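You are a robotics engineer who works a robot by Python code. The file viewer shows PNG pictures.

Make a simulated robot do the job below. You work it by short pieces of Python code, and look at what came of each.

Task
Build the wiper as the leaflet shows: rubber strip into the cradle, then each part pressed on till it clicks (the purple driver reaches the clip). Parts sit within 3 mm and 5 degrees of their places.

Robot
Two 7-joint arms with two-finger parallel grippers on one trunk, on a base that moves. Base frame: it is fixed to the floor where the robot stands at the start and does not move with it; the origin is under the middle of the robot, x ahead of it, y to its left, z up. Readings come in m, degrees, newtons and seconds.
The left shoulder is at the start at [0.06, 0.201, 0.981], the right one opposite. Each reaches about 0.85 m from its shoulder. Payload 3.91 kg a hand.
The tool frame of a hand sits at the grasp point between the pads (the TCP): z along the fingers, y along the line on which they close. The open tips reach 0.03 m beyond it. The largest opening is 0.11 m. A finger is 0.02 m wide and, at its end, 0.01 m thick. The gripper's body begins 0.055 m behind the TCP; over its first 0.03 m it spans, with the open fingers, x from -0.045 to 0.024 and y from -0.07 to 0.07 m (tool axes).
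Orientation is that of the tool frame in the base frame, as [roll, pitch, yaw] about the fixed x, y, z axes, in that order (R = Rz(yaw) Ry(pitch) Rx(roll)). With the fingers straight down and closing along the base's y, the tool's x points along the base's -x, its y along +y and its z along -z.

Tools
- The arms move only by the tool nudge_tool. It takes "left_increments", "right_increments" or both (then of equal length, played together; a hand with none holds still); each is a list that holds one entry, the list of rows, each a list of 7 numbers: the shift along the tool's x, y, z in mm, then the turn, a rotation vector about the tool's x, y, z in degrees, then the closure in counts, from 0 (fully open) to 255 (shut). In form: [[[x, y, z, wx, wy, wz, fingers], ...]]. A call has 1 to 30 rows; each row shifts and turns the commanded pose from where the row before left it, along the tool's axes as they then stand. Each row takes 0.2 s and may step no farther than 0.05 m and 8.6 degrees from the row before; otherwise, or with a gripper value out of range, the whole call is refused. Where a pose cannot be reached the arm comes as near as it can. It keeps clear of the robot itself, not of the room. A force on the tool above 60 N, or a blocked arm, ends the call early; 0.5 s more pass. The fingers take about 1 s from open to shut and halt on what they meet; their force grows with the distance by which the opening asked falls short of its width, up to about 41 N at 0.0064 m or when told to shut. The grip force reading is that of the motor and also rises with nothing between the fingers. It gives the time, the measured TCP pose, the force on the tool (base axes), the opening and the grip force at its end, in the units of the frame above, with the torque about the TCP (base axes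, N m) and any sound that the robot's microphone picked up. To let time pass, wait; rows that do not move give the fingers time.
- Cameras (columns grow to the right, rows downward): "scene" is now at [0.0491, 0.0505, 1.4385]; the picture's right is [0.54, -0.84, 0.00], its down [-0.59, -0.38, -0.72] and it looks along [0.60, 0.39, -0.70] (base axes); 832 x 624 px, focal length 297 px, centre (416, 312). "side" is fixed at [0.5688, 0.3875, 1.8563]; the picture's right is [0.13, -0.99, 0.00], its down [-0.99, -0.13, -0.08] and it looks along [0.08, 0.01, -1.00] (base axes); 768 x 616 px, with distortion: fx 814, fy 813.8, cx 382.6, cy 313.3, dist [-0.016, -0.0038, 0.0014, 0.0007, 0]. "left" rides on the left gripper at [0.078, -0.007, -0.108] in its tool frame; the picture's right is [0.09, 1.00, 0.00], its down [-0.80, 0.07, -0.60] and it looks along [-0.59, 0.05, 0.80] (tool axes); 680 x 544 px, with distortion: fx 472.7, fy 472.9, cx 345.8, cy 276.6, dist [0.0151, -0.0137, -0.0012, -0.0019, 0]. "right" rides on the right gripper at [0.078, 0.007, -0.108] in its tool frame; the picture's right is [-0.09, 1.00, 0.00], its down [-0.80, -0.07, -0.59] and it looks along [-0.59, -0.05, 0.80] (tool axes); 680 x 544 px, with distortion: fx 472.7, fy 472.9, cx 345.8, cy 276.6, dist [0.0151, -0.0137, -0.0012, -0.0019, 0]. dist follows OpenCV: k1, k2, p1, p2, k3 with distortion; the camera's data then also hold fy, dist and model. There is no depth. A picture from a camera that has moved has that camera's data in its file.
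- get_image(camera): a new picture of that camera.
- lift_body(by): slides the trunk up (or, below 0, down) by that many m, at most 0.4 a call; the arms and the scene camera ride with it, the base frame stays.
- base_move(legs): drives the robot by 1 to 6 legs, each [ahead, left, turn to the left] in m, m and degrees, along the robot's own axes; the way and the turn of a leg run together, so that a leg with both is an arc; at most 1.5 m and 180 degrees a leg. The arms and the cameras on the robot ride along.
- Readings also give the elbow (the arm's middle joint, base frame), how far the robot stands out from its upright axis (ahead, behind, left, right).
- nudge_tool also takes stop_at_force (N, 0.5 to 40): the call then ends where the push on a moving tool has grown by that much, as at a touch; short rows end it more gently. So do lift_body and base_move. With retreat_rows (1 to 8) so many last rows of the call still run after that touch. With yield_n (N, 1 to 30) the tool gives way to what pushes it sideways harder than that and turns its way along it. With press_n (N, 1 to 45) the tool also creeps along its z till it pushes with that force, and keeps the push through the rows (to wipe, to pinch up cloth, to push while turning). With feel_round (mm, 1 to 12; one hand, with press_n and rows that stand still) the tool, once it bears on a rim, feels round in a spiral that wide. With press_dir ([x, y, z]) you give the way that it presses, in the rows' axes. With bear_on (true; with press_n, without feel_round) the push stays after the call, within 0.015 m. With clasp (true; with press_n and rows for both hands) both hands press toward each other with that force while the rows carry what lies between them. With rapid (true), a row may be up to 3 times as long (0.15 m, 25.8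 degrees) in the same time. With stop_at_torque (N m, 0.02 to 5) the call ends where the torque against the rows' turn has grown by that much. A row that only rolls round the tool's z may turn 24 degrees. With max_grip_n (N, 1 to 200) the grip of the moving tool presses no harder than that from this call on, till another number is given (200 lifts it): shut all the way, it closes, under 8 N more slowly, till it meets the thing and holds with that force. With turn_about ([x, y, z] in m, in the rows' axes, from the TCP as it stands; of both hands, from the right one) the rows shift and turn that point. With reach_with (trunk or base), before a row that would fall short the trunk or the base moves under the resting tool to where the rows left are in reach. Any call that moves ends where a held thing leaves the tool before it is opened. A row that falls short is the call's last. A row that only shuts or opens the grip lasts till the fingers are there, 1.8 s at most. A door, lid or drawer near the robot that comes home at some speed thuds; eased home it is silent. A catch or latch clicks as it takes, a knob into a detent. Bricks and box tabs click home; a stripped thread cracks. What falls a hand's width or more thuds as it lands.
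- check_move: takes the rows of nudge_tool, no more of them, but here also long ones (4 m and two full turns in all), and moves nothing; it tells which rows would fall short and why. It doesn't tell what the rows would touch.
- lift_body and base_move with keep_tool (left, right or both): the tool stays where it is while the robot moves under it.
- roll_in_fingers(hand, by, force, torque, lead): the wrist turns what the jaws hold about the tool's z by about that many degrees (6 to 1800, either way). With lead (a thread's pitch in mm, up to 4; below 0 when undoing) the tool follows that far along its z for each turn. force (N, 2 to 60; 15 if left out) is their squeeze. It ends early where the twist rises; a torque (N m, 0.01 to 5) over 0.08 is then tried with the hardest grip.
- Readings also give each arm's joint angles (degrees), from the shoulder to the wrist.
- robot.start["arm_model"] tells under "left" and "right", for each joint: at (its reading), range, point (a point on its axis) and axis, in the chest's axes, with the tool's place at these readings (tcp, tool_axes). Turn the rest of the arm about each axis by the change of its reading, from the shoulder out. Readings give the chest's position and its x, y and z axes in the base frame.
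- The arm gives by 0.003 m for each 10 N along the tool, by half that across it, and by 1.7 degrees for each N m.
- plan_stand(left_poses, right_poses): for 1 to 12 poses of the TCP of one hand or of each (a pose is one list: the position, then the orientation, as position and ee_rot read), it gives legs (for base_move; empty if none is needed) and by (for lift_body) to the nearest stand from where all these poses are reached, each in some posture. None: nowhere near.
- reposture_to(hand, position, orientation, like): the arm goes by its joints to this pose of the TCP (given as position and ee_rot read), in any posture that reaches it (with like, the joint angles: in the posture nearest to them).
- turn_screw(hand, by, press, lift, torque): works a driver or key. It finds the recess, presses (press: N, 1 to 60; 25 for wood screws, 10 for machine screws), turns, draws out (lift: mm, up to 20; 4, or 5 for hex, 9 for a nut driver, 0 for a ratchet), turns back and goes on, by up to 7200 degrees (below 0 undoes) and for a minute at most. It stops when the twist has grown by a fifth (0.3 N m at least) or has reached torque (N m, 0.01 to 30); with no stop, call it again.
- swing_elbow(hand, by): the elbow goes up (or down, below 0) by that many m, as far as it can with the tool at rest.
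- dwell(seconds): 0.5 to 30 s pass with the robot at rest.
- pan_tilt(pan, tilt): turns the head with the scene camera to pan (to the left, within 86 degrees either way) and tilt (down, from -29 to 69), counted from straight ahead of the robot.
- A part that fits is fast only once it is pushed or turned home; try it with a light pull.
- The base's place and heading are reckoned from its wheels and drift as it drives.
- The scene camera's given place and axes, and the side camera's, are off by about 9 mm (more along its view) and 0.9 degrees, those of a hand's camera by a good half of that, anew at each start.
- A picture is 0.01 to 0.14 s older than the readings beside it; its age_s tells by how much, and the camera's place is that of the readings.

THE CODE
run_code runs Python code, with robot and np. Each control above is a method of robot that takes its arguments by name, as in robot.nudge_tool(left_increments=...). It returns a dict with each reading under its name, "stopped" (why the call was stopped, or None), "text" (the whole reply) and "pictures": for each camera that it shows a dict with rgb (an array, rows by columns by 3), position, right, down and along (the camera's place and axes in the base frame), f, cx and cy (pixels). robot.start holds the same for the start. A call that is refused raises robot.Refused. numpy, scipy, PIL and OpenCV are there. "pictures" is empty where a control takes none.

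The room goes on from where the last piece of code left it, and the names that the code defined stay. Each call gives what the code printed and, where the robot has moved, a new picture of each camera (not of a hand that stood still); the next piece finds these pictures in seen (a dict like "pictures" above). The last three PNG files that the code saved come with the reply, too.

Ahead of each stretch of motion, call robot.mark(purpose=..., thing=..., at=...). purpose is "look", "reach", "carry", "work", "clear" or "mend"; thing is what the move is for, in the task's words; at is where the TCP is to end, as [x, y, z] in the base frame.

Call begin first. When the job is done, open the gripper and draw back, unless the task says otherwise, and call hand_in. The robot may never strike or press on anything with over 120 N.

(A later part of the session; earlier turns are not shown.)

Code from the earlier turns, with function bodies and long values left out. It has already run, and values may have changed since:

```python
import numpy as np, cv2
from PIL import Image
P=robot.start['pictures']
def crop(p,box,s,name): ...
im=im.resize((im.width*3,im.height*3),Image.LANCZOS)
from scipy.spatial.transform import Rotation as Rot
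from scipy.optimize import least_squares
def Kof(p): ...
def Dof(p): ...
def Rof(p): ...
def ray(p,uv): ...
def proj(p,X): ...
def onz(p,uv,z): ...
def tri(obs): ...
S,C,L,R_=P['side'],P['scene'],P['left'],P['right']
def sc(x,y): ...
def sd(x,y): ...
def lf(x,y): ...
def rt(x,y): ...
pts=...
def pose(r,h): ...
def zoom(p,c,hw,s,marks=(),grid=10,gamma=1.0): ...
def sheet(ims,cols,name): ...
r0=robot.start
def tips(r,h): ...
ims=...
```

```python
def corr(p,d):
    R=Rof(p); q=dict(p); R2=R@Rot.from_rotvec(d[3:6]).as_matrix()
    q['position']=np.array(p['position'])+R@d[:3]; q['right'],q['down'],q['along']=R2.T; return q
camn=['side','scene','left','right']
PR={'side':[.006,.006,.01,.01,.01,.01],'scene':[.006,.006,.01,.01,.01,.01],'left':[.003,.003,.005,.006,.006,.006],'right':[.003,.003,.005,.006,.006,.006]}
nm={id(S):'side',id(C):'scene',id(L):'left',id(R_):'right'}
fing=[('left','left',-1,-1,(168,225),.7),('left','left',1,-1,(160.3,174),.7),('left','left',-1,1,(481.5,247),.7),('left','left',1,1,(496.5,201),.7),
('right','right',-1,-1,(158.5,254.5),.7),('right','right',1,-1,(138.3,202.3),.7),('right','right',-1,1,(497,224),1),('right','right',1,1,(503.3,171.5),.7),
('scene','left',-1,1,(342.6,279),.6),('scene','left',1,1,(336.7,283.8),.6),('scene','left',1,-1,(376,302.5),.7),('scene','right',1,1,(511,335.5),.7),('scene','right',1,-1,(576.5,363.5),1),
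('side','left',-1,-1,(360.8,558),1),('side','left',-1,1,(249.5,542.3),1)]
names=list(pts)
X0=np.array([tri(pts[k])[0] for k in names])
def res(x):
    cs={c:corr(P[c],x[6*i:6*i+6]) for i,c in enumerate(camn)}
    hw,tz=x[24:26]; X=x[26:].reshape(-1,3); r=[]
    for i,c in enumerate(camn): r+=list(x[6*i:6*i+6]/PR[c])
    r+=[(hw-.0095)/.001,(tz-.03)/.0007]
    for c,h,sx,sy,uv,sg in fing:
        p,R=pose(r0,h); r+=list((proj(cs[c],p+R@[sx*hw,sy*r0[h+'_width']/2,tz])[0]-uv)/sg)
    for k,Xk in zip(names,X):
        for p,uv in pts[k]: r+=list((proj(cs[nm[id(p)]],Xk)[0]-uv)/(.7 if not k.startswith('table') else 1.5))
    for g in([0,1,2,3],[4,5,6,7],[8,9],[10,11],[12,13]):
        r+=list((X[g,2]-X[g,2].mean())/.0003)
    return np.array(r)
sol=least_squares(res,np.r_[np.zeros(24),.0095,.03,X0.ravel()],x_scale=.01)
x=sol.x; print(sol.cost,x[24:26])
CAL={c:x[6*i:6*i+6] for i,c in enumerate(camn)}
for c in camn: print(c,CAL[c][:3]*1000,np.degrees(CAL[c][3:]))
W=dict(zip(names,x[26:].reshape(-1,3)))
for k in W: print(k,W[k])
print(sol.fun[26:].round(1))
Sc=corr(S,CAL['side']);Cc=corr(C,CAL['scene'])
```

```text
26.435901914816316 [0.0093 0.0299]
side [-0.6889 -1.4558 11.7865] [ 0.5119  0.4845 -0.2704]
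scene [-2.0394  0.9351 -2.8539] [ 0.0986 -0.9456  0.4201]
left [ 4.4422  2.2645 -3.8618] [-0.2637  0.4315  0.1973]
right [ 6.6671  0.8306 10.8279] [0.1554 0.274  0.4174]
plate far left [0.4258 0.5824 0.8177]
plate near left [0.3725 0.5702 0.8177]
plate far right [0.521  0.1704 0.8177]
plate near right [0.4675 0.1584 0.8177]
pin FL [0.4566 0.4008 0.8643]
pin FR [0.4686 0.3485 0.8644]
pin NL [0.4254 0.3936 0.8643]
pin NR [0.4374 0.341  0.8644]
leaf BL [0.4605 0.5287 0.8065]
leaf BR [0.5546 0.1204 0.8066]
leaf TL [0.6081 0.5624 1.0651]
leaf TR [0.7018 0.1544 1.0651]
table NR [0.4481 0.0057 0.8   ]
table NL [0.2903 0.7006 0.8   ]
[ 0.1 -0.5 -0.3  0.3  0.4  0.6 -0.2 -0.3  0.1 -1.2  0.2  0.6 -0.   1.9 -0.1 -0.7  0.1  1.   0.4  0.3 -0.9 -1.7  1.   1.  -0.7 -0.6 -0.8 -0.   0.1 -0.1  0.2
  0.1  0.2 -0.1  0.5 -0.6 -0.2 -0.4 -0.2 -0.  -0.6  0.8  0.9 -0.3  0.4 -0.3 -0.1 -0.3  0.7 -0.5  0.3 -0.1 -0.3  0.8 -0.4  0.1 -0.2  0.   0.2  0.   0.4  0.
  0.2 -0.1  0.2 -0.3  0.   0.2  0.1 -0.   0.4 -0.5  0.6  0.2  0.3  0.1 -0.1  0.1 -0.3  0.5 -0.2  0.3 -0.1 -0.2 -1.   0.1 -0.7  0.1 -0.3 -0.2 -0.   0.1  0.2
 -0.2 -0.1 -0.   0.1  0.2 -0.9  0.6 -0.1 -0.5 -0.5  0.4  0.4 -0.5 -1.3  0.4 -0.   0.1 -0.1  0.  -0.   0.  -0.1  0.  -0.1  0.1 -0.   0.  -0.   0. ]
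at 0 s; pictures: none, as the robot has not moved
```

```python
O=np.mean([W[k] for k in names[:4]],0); 
U=(W['plate far left']+W['plate near left']-W['plate far right']-W['plate near right']); U[2]=0; print(np.linalg.norm(U)/2); U/=np.linalg.norm(U)
V=np.array([U[1],-U[0],0]); O[2]=0
print(O,U,V,np.degrees(np.arctan2(V[1],V[0])))
def T(X): X=np.array(X)-O; return np.array([X@V,X@U,X[...,2]]).T   # (v,u,z)
def Wd(v,u,z): return O+v*V+u*U+np.array([0,0,z])
for k in W: print(k,T(W[k]))
print('robot',T([0,0,0]))
for k,uv,z in[('tabFL',(75,151),.8),('tabFR',(615,107),.8),('trayFL',(197,155),.82),('trayFR',(549,126),.82),('trayNL',(207,299),.82),('trayNR',(564,269),.82),('stripL',(219.5,174.5),.815),('stripR',(529.5,148.5),.815),('driver top',(216,262),.9),('driver base',(227,269),.81),('standL',(243,308),.81),('standR',(567,281),.81),('base front',(490,562),.25)]:
    print(k,T(onz(Sc,uv,z)))
for k,uv in[('wall1',(548,407)),('wall2',(830,490)),('door',(272,325)),('bench',(78,470)),('thing',(795,585)),('stool',(72,522)),('legNR',(483,503)),('legNL',(335,440))]:
    print(k,T(onz(Cc,uv,0)))
def ortho(p,v0,v1,u0,u1,z,res=.0004,grid=.02,gamma=1):
    vs=np.arange(v1,v0,-res);us=np.arange(u1,u0,-res)
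    vv,uu=np.meshgrid(vs,us,indexing='ij')
    X=O+vv[...,None]*V+uu[...,None]*U+np.array([0,0,z])
    uv=proj(p,X.reshape(-1,3)).reshape(*vv.shape,2).astype(np.float32)
    im=cv2.remap(p['rgb'],uv[...,0],uv[...,1],cv2.INTER_CUBIC)
    if gamma!=1: im=(255*(im/255.)**gamma).astype(np.uint8)
    if grid:
        for u in np.arange(np.ceil(u0/grid)*grid,u1,grid):
            X_=int(round((u1-u)/res)); cv2.line(im,(X_,0),(X_,8),(255,255,0),1); cv2.putText(im,'%d'%round(u*1000),(X_-12,20),0,.38,(255,0,0),1,cv2.LINE_AA)
        for v in np.arange(np.ceil(v0/grid)*grid,v1,grid):
            Y=int(round((v1-v)/res)); cv2.line(im,(0,Y),(8,Y),(255,255,0),1); cv2.putText(im,'%d'%round(v*1000),(10,Y+4),0,.38,(255,0,0),1,cv2.LINE_AA)
    return im
Image.fromarray(ortho(Sc,.22,.48,-.27,.23,.812,res=.0003,gamma=.7)).save('a.png')
Image.fromarray(cv2.resize(C['rgb'],None,fx=2,fy=2,interpolation=cv2.INTER_CUBIC)).save('b.png')
```

```text
0.42278283768744707
[0.4467 0.3703 0.    ] [-0.2248  0.9744  0.    ] [0.9744 0.2248 0.    ] 12.991024138089065
plate far left [0.0274 0.2114 0.8177]
plate near left [-0.0274  0.2114  0.8177]
plate far right [ 0.0274 -0.2116  0.8177]
plate near right [-0.0274 -0.2112  0.8177]
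pin FL [0.0165 0.0274 0.8643]
pin FR [ 0.0165 -0.0263  0.8644]
pin NL [-0.0156  0.0274  0.8643]
pin NR [-0.0156 -0.0265  0.8644]
leaf BL [0.049  0.1512 0.8065]
leaf BR [ 0.0489 -0.2678  0.8066]
leaf TL [0.2005 0.1508 1.0651]
leaf TR [ 0.2    -0.2677  1.0651]
table NR [-0.0806 -0.3557  0.8   ]
table NL [-0.0782  0.357   0.8   ]
robot [-0.5185 -0.2604  0.    ]
tabFL [0.4674 0.3562 0.8   ]
tabFR [ 0.466  -0.3587  0.8   ]
trayFL [0.4417 0.1928 0.82  ]
trayFR [ 0.4413 -0.2635  0.82  ]
trayNL [0.2545 0.1924 0.82  ]
trayNR [ 0.2535 -0.2625  0.82  ]
stripL [0.415  0.1665 0.815 ]
stripR [ 0.4151 -0.2362  0.815 ]
driver top [0.287  0.1631 0.9   ]
driver base [0.2921 0.1662 0.81  ]
standL [0.2402 0.1494 0.81  ]
standR [ 0.239  -0.2671  0.81  ]
base front [-0.2268 -0.2001  0.25  ]
wall1 [ 0.4775 -0.5835  0.    ]
wall2 [ 0.4758 -1.7124  0.    ]
door [0.4858 1.1807 0.    ]
bench [-0.5589  1.4162  0.    ]
thing [ 0.0582 -1.4265  0.    ]
stool [-0.6976  1.218   0.    ]
legNR [-0.064  -0.3484  0.    ]
legNL [-0.0436  0.3741  0.    ]
at 0 s; pictures: a.png, b.png
```

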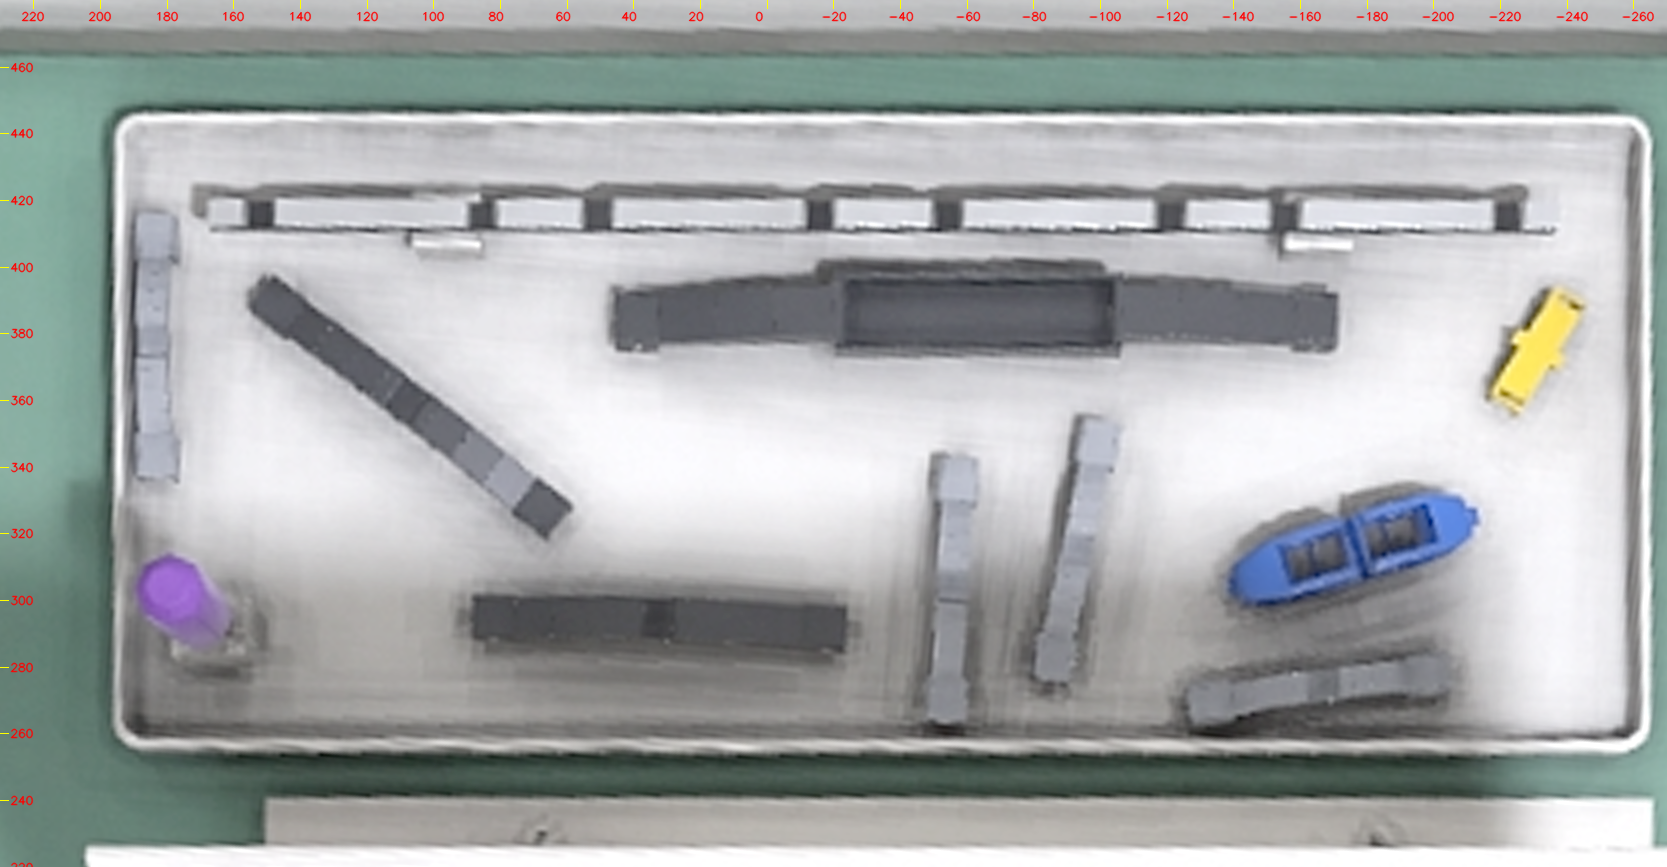

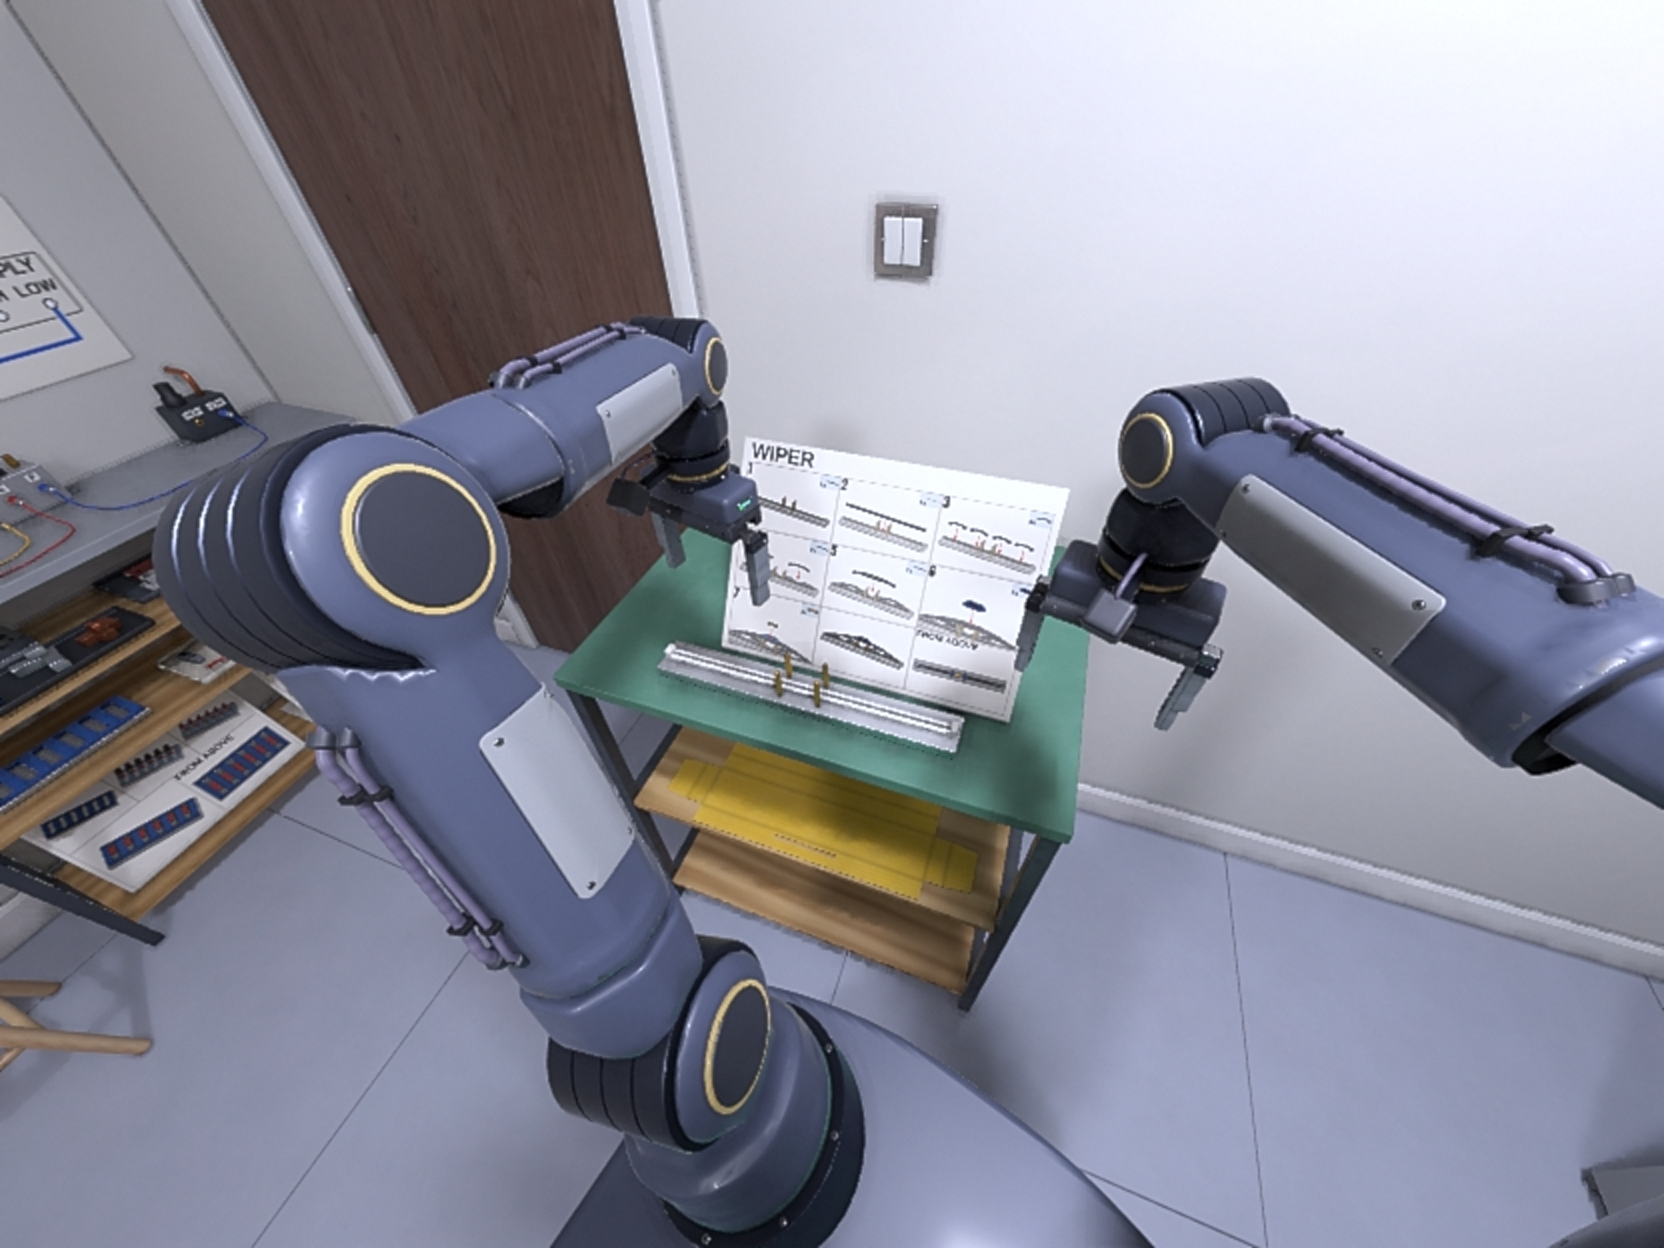

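```python
Image.fromarray(zoom(S,(540,560),(170,56),5,gamma=.7,grid=20)).save('a.png')
Image.fromarray(zoom(C,(590,280),(100,100),7,gamma=.8,grid=20)).save('b.png')
Image.fromarray(zoom(C,(330,225),(110,85),7,gamma=.8,grid=20)).save('c.png')
for z in(.1,.2,.3,.4):
    print(z,[onz(Sc,uv,z)[:2].round(3).tolist() for uv in[(416,614),(425,590),(445,570),(480,562),(540,567),(600,580),(635,597),(648,614)]])
Rdown=lambda yawx: Rot.from_euler('xyz',[180,0,yawx],degrees=True)
def pl(v,u,z,yaw): return list(Wd(v,u,z))+[180,0,yaw]
print(robot.plan_stand(left_poses=[pl(.415,-.035,.84,103),pl(0,0,.86,103),pl(.376,.183,.84,-167),pl(.375,-.229,.84,135),pl(.273,-.165,.84,103)]))
```

```text
0.1 [[0.116, 0.239], [0.167, 0.227], [0.213, 0.191], [0.24, 0.12], [0.247, -0.006], [0.237, -0.134], [0.213, -0.211], [0.182, -0.242]]
0.2 [[0.142, 0.248], [0.19, 0.236], [0.234, 0.202], [0.259, 0.136], [0.265, 0.017], [0.256, -0.104], [0.233, -0.177], [0.204, -0.206]]
0.3 [[0.168, 0.256], [0.213, 0.246], [0.254, 0.214], [0.278, 0.151], [0.284, 0.039], [0.275, -0.074], [0.254, -0.143], [0.226, -0.17]]
0.4 [[0.194, 0.265], [0.237, 0.255], [0.275, 0.225], [0.297, 0.166], [0.302, 0.062], [0.295, -0.044], [0.274, -0.108], [0.249, -0.134]]
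{'stopped': None, 'text': 'legs: [[0.075, 0.225, 0.0], [0.0, 0.0, -60.0]]\nby: 0.0', 'legs': [[0.075, 0.225, 0.0], [0.0, 0.0, -60.0]], 'by': 0.0, 'pictures': {}}
at 0 s; pictures: scene, side, a.png, b.png, c.png
```

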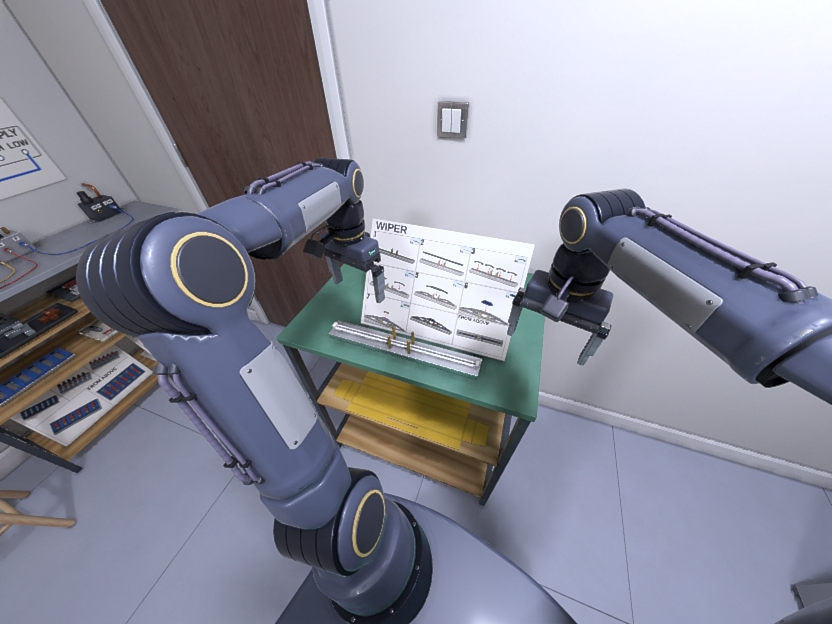

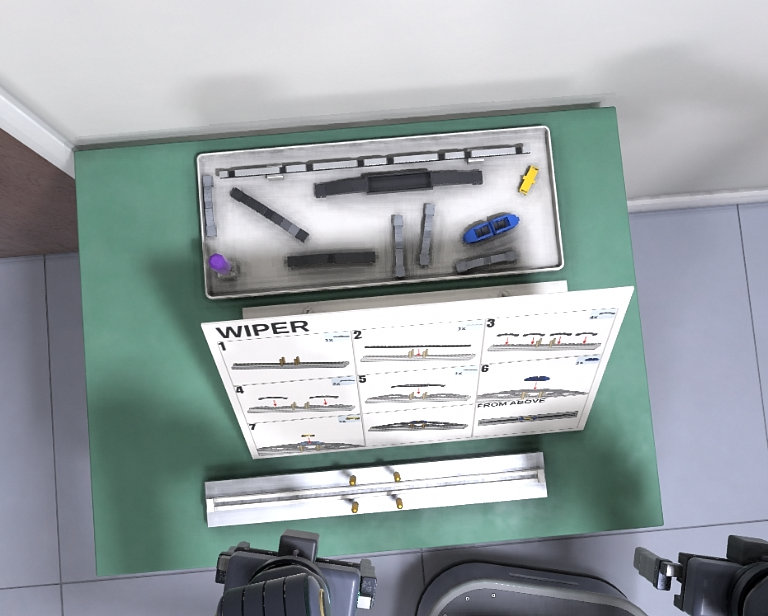

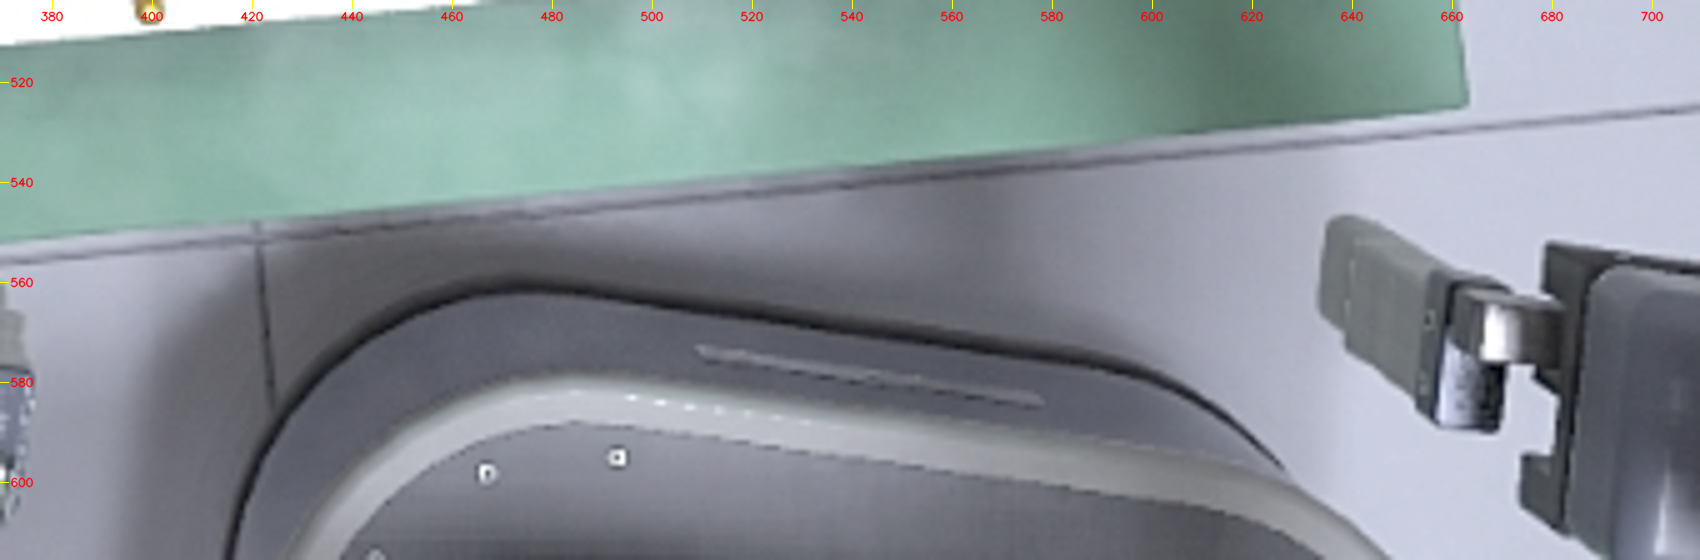

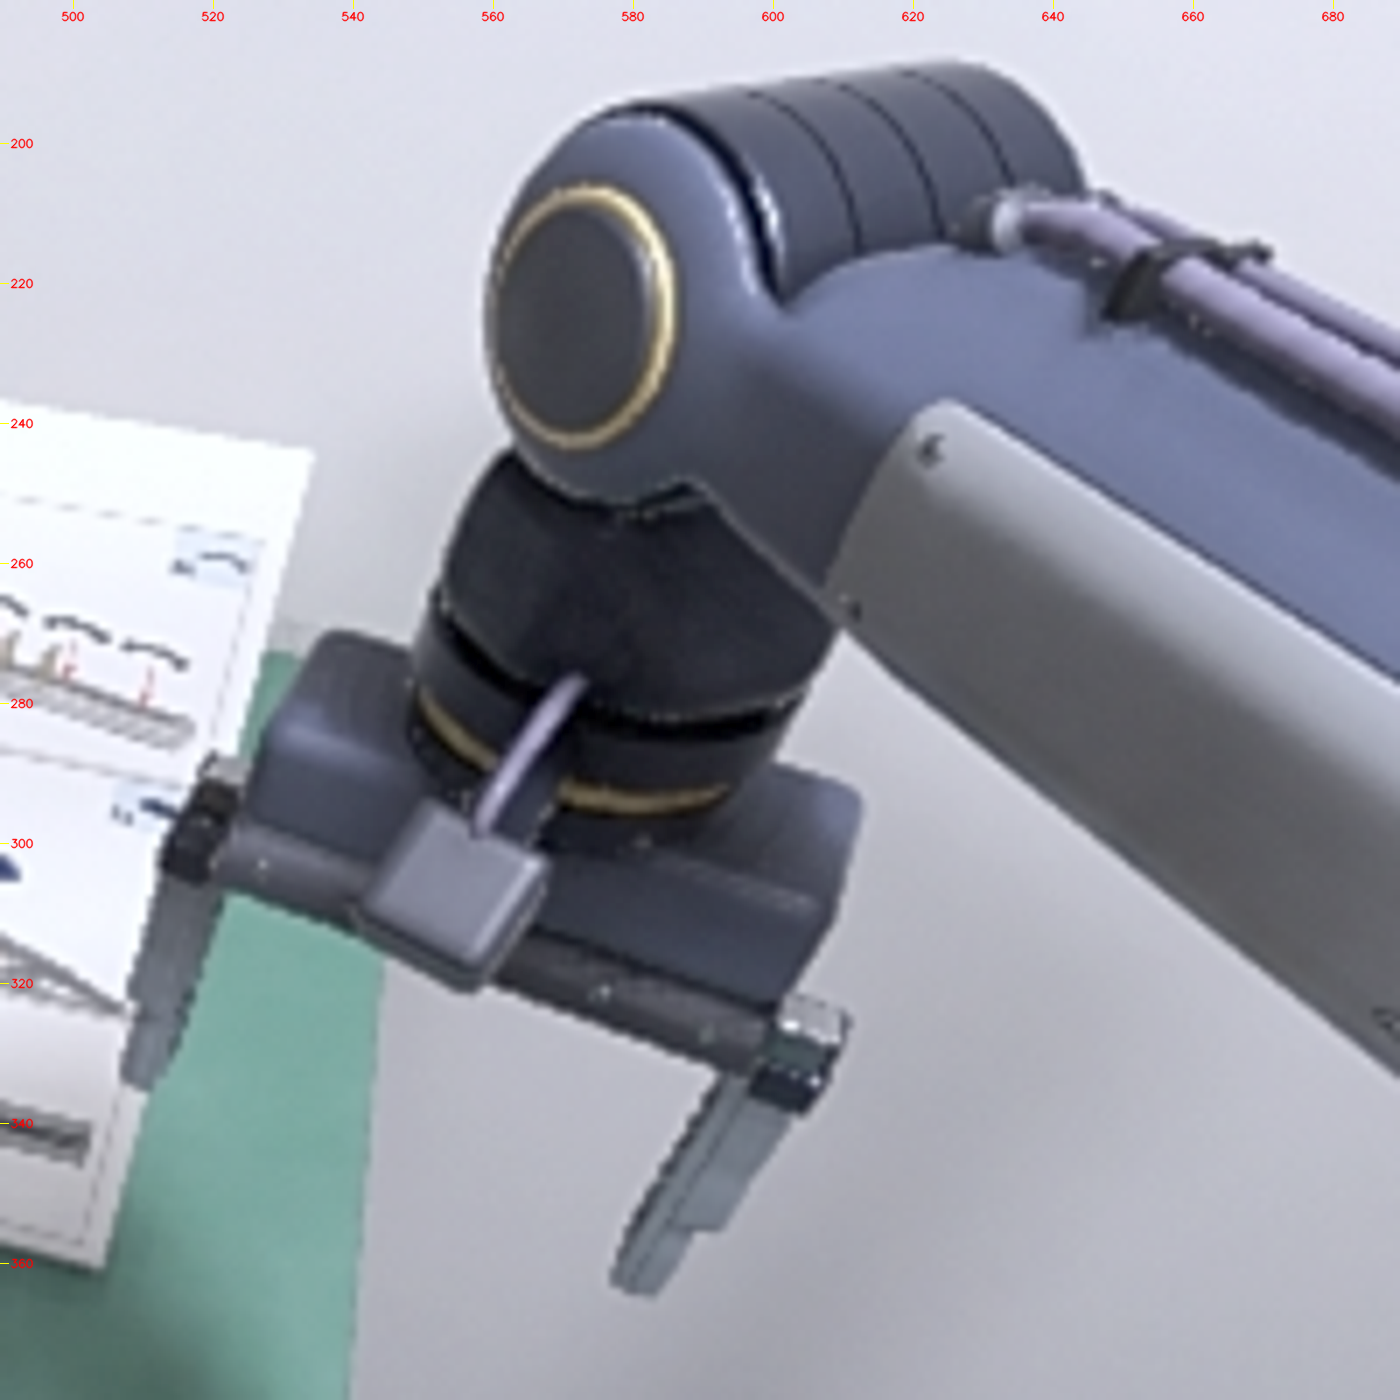

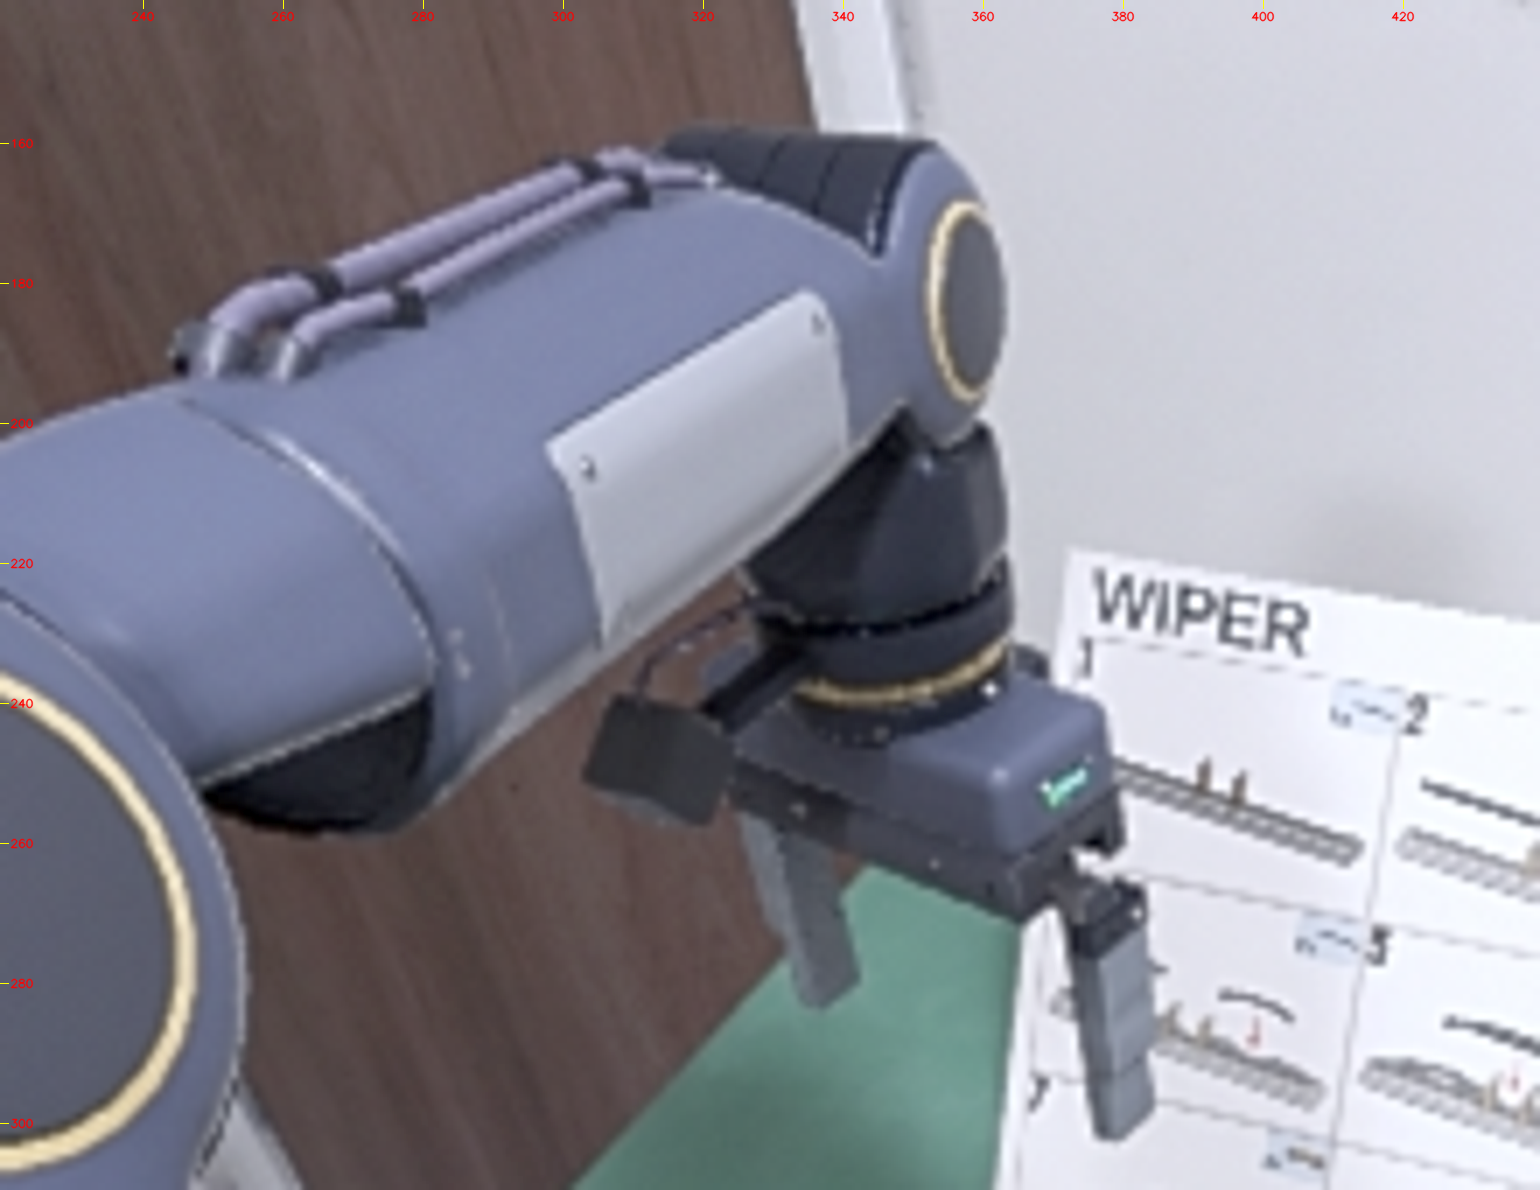

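```python
AM=r0['arm_model']
def linedist(p,uv,a,b):
    o,d=ray(p,uv);e=(b-a)/np.linalg.norm(b-a);n=np.cross(d,e);n/=np.linalg.norm(n)
    t=np.linalg.lstsq(np.c_[d,-e],a-o,rcond=None)[0]; return round(abs((a-o)@n),4),round(np.linalg.norm(b-a)-t[1],3)
a=np.array(r0['right_elbow']);b=np.array(r0['right_position'])+[0,0,.205]
print([linedist(Cc,uv,a,b) for uv in[(590,249),(608,267),(618,278),(650,303),(689,333),(757,381),(689,247)]])
a=np.array(r0['left_elbow']);b=np.array(r0['left_position'])+[0,0,.205]
print([linedist(Cc,uv,a,b) for uv in[(347,198),(326,220),(300,238),(276,257),(245,195)]])
def fk(h,q):
    m=AM[h];R=np.eye(3);t=np.zeros(3);ps=[];ax=[]
    for i in range(7):
        p=np.array(m['point'][i]);a=np.array(m['axis'][i]);a=a/np.linalg.norm(a)
        ps.append(R@p+t);ax.append(R@a)
        Ri=Rot.from_rotvec(a*np.radians(q[i]-m['at'][i])).as_matrix()
        t=R@(p-Ri@p)+t;R=R@Ri
    return R@np.array(m['tcp'])+t,R@np.array(m['tool_axes']).T,np.array(ps),np.array(ax)
for h in('left','right'):
    p,R,ps,ax=fk(h,r0[h+'_joint angles']);Rc=np.array(r0['chest axes']).T
    print(h,Rc@p+r0['chest position'],r0[h+'_position'],Rc@ps[3]+r0['chest position'])
Image.fromarray(zoom(S,(660,160),(108,75),7,gamma=1.3,grid=20)).save('a.png')
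Image.fromarray(zoom(C,(590,410),(75,45),10,gamma=1.2,grid=10)).save('b.png')
print([T(onz(Cc,uv,0)).round(2).tolist() for uv in[(831,623),(700,623),(580,623),(831,500)]])
```

```text
[(np.float64(0.0298), np.float64(0.02)), (np.float64(0.0331), np.float64(0.055)), (np.float64(0.0355), np.float64(0.073)), (np.float64(0.0352), np.float64(0.116)), (np.float64(0.0347), np.float64(0.158)), (np.float64(0.0317), np.float64(0.211)), (np.float64(0.0212), np.float64(0.099))]
[(np.float64(0.0307), np.float64(0.007)), (np.float64(0.0373), np.float64(0.095)), (np.float64(0.035), np.float64(0.163)), (np.float64(0.0353), np.float64(0.216)), (np.float64(0.0332), np.float64(0.194))]
left [0.3913 0.4333 1.0531] [0.3931, 0.4354, 1.0519] [0.0997 0.3281 1.2926]
right [0.4414 0.0472 1.0632] [0.4429, 0.0488, 1.0607] [ 0.2283 -0.1809  1.2743]
[[-0.02, -1.49, -0.0], [-0.16, -1.09, 0.0], [-0.3, -0.72, 0.0], [0.43, -1.69, 0.0]]
at 0 s; pictures: a.png, b.png
```

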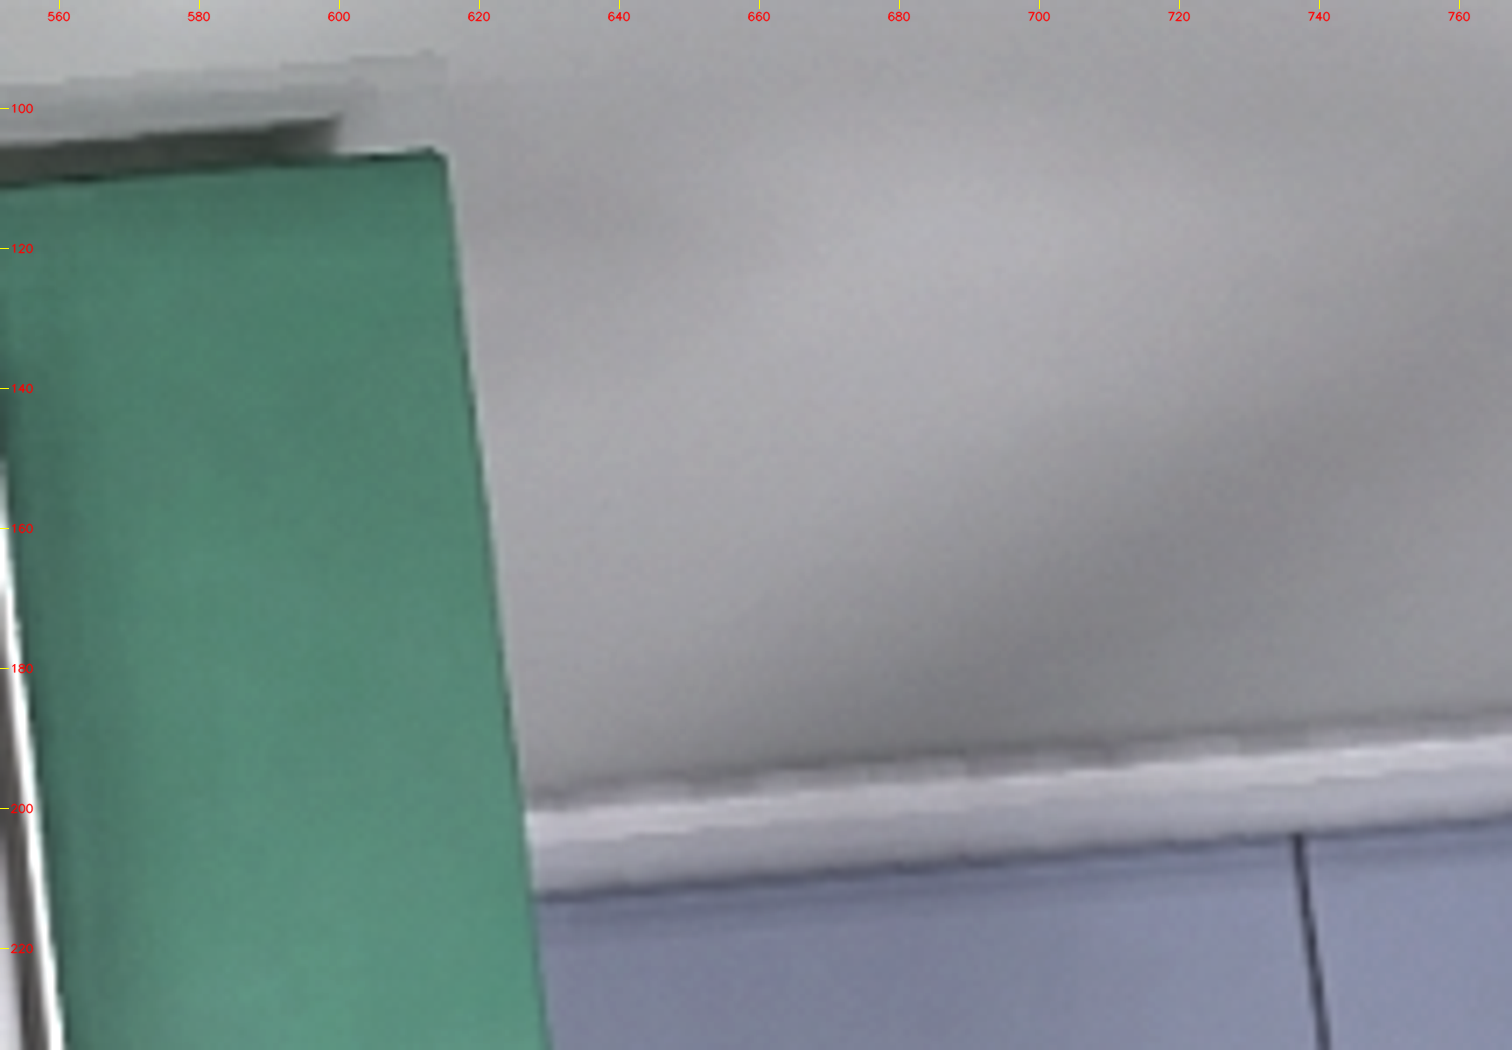

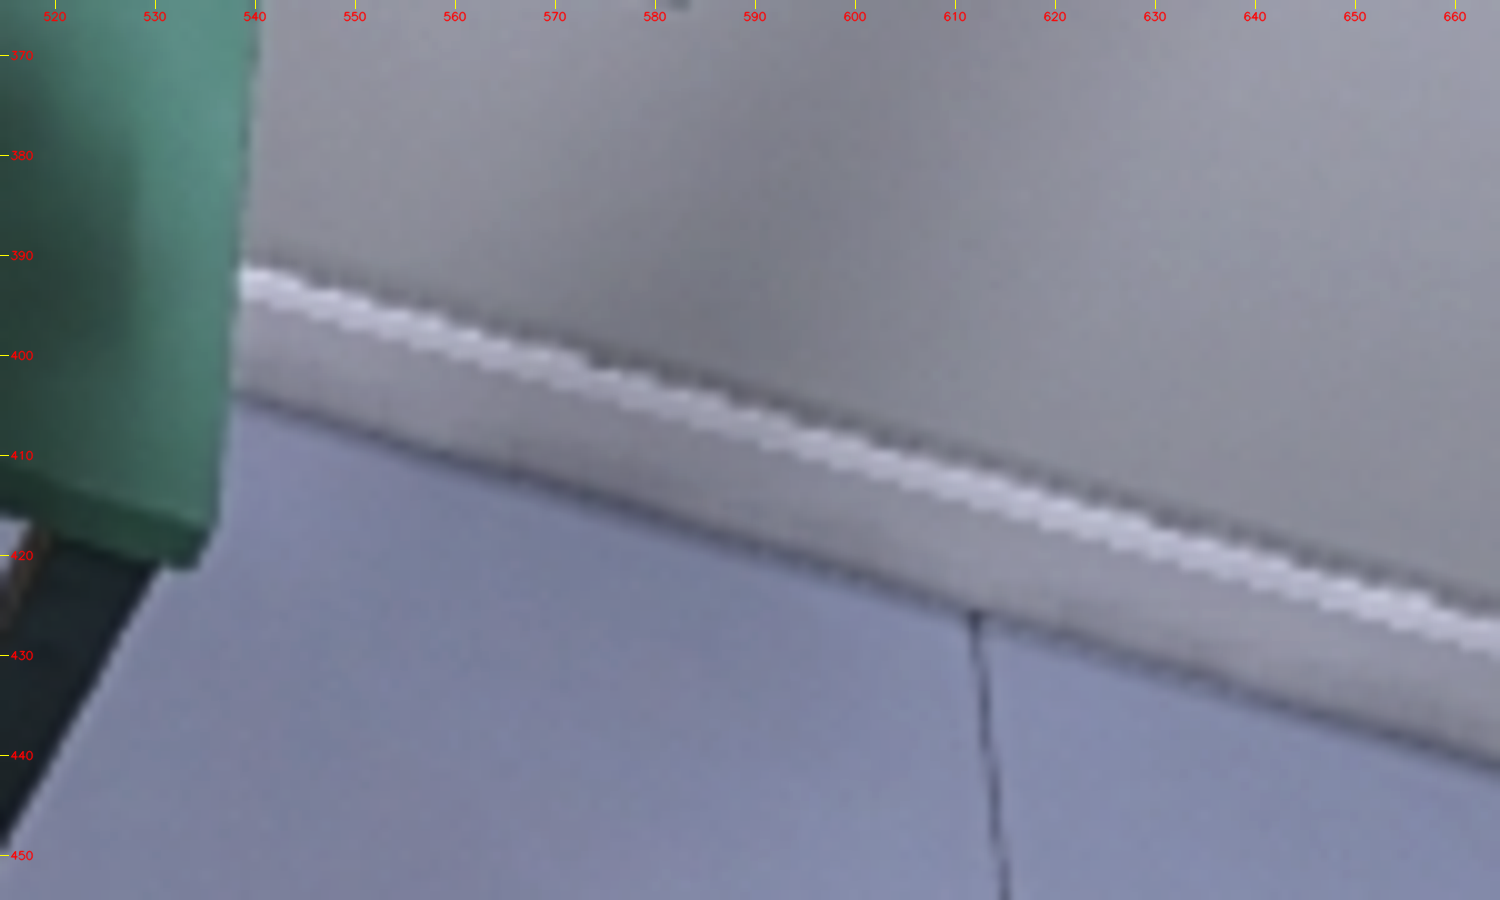

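```python
def linevz(obs):
    A=[];b=[]
    for p,uv in obs:
        o,d=ray(p,uv);o2=T(o);d2=np.array([d@V,d[2]]);n=np.array([d2[1],-d2[0]]);n/=np.linalg.norm(n);A.append(n);b.append(n@o2[[0,2]])
    return np.linalg.lstsq(np.array(A),np.array(b),rcond=None)[0]
print('skirt bottom',linevz([(Sc,(630,213)),(Sc,(737,203.5)),(Cc,(540,404.3)),(Cc,(612,425.7))]))
print('skirt top front',linevz([(Sc,(630,204.5)),(Sc,(760,193)),(Cc,(540,394.2)),(Cc,(660,429.5))]))
print('skirt top back',linevz([(Sc,(630,200.3)),(Sc,(760,189.3)),(Cc,(540,391.2)),(Cc,(660,426))]))
print(tri([(Sc,(737,203.5)),(Cc,(612,425.7))]),T(tri([(Sc,(737,203.5)),(Cc,(612,425.7))])[0]))
def onv(p,uv,v):
    o,d=ray(p,uv);return T(o+d*(v-T(o)[0])/(d@V))
print('switch',onv(Cc,(438,101),.49),onv(Cc,(466,140),.49))
Image.fromarray(zoom(S,(75,150),(75,90),6,gamma=1.0,grid=20)).save('a.png')
# table-frame tool orientation: ang = direction of tool x in (v,u) plane, deg from +v toward +u
def Rtool(ang):
    a=np.radians(ang);x=np.cos(a)*V+np.sin(a)*U;z=np.array([0,0,-1.]);return np.c_[x,np.cross(z,x),z]
def ik_all(h,chest,Rc,p,R,psis=np.arange(-90,91,15)):
    # returns list of (psi,q,elbow)
    m=AM[h];S_=Rc@np.array(m['point'][1])+chest;Wr=p-R[:,2]*.205;D=np.linalg.norm(Wr-S_)
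    if D>.648: return D,[]
    e=(Wr-S_)/D;a=(.338**2-.312**2+D*D)/(2*D);hh=np.sqrt(.338**2-a*a)
    up=np.array([0,0,1.])-e*e[2];up/=np.linalg.norm(up);sd_=np.cross(up,e)
    out=[];rg=np.array(m['range'])
    for psi in psis:
        E=S_+a*e+hh*(up*np.cos(np.radians(psi))+sd_*np.sin(np.radians(psi)))
        def f(q):
            pp,RR,ps,_=fk(h,q)
            return np.r_[(Rc@pp+chest-p)*10,Rot.from_matrix(Rc@RR@R.T).as_rotvec(),(Rc@ps[3]+chest-E)*3]
        az=np.degrees(np.arctan2(*(Rc.T@e)[[1,0]]))
        q0=np.clip([az if h=='left' else -az,50,0,60,0,60,0],rg[:,0]+1,rg[:,1]-1)
        s=least_squares(f,q0,bounds=(rg[:,0],rg[:,1]),max_nfev=40)
        out.append((psi,s.x.round(0),E,s.cost))
    return D,out
def segdist(a,b):
    # distance of a segment (table frame) to the leaflet board
    t=np.linspace(0,1,40)[:,None];Q=a+(b-a)*t
    B=np.array([.049,0,.8065]);Dv=np.array([.151,0,.2586]);l=np.linalg.norm(Dv);Dv/=l
    s=np.clip((Q-B)@Dv,0,l);Cc_=B+s[:,None]*Dv;Cc_[:,1]=np.clip(Q[:,1],-.268,.151)
    return np.linalg.norm(Q-Cc_,axis=1).min()
TG={'strip':(.415,-.035,.845,-90),'y1':(.376,.183,.836,-90),'y2':(.303,-.055,.836,0),'y4':(.273,-.165,.836,-81),'sB':(.293,.032,.836,-90),'clip':(.375,-.229,.836,-32),'drv':(.289,.165,.88,-90),'cL':(0,.155,.865,-90),'cR':(0,-.155,.865,-90),'over':(.2,0,1.14,-90)}
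def test(v,u,hd,z,psis=(-30,0,30)):
    ch=Wd(v,u,z);Rc=Rot.from_euler('z',13+hd,degrees=True).as_matrix();S_=Rc@np.array(AM['left']['point'][1])+ch
    print('stand',v,u,hd,z,'shoulder',T(S_))
    for k,t in TG.items():
        p=Wd(*t[:3]);D,o=ik_all('left',ch,Rc,p,Rtool(t[3]),psis)
        print(' ',k,round(D,3),[(psi,q.astype(int).tolist(),'ok' if c<1e-4 else 'BAD',round(float(segdist(T(S_),T(E))),3),round(float(segdist(T(E),T(p)+[0,0,.205])),3)) for psi,q,E,c in o])
test(.15,-.625,0,1.12,(0,35))
```

```text
skirt bottom [0.4719 0.0104]
skirt top front [0.4763 0.0882]
skirt top back [0.4813 0.1068]
(array([ 1.1058, -0.3806,  0.0065]), [[0.2, -0.0], [-0.1, -0.0]]) [ 0.4734 -0.8799  0.0065]
switch [0.49   0.063  1.2849] [ 0.49   -0.0248  1.195 ]
stand 0.15 -0.625 0 1.12 shoulder [ 0.2084 -0.4246  1.1205]
  strip 0.447 [(0, [51, 38, -15, 93, 0, 32, 28], 'ok', 0.147, 0.202), (35, [88, 43, 39, 93, -54, 44, 66], 'ok', 0.121, 0.15)]
  y1 0.635 [(0, [73, 66, -6, 24, 0, 70, 15], 'ok', 0.083, 0.128), (35, [81, 68, 31, 24, -37, 73, 23], 'ok', 0.07, 0.092)]
  y2 0.39 [(0, [69, 33, -9, 106, 0, 22, 104], 'ok', 0.144, 0.1), (35, [111, 42, 48, 106, -64, 39, 154], 'ok', 0.127, 0.07)]
  y4 0.279 [(0, [68, 28, -10, 129, 0, 4, 23], 'ok', 0.15, 0.073), (35, [120, 39, 52, 129, -89, 33, 101], 'ok', 0.136, 0.048)]
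  sB 0.471 [(0, [76, 39, -6, 87, 0, 35, 10], 'ok', 0.132, 0.089), (35, [108, 47, 45, 87, -52, 46, 45], 'ok', 0.117, 0.061)]
  clip 0.269 [(0, [31, 33, -24, 131, 0, 2, 99], 'ok', 0.16, 0.174), (35, [84, 37, 38, 130, -86, 32, 172], 'BAD', 0.132, 0.141)]
  drv 0.596 [(0, [80, 51, -4, 47, 0, 62, 8], 'ok', 0.107, 0.091), (35, [96, 55, 38, 47, -39, 67, 23], 'ok', 0.094, 0.079)]
  cL 0.618 [(0, [113, 59, 8, 36, 0, 67, -20], 'ok', 0.098, 0.161), (35, [123, 63, 46, 36, -37, 70, -8], 'ok', 0.105, 0.175)]
  cR 0.344 [(0, [129, 28, 2, 116, 30, 23, -65], 'BAD', 0.159, 0.175), (35, [129, 30, 1, 114, 31, 26, -65], 'BAD', 0.166, 0.175)]
  over 0.48 [(0, [100, 2, 9, 85, 0, 73, -1], 'ok', 0.166, 0.28), (35, [129, 11, 47, 77, -10, 84, 7], 'BAD', 0.165, 0.28)]
at 0 s; pictures: a.png
```

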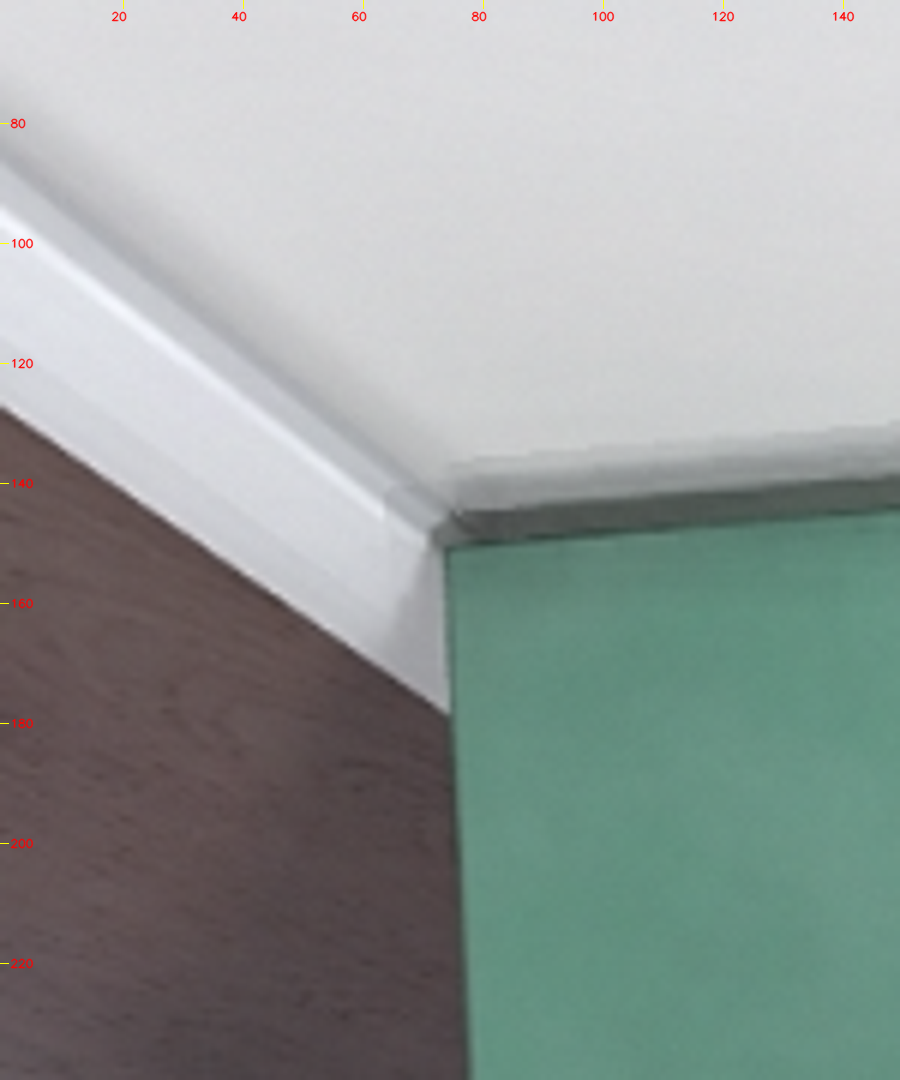

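```python
robot.mark(purpose="look",thing="floor on the way to the table's right side",at=list(r0['left_position']))
r=robot.pan_tilt(pan=-65,tilt=52); print(r['text'])
```

```text
time_s: 2.1
left_position: [0.3932, 0.4352, 1.0517]
left_ee_rot: [-179.9, -0.1, 180.0]
left_ft_force: [0.1, -0.2, 0.6]
left_wrist_torque: [0.03, -0.01, -0.01]
left_width: 0.1103
left_finger_force: 0.0
left_joint angles: [18.1, 7.1, -2.8, 82.2, -18.4, 83.7, -19.9]
left_elbow: [0.1012, 0.328, 1.2923]
right_position: [0.4429, 0.0489, 1.0603]
right_ee_rot: [-180.0, -0.1, -180.0]
right_ft_force: [-0.3, -0.3, 0.2]
right_wrist_torque: [0.01, 0.02, 0.01]
right_width: 0.1101
right_finger_force: 0.1
right_joint angles: [-35.5, 37.8, 9.6, 68.4, -20.2, 88.8, 47.0]
right_elbow: [0.2265, -0.1815, 1.2731]
trunk travel left (down, up): [-0.425, 0.165]
robot x, y, heading: [-0.0041, 0.0032, 0.1]
stands out: [0.496, 0.287, 0.505, 0.297]
chest position: [0.0016, 0.0005, 0.9817]
chest axes: [[1.0, 0.0, -0.0016], [0.0, 1.0, -0.001], [0.0016, 0.001, 1.0]]
head pan, tilt: [-65.0, 51.9]
at 2 s; pictures: scene, side
```

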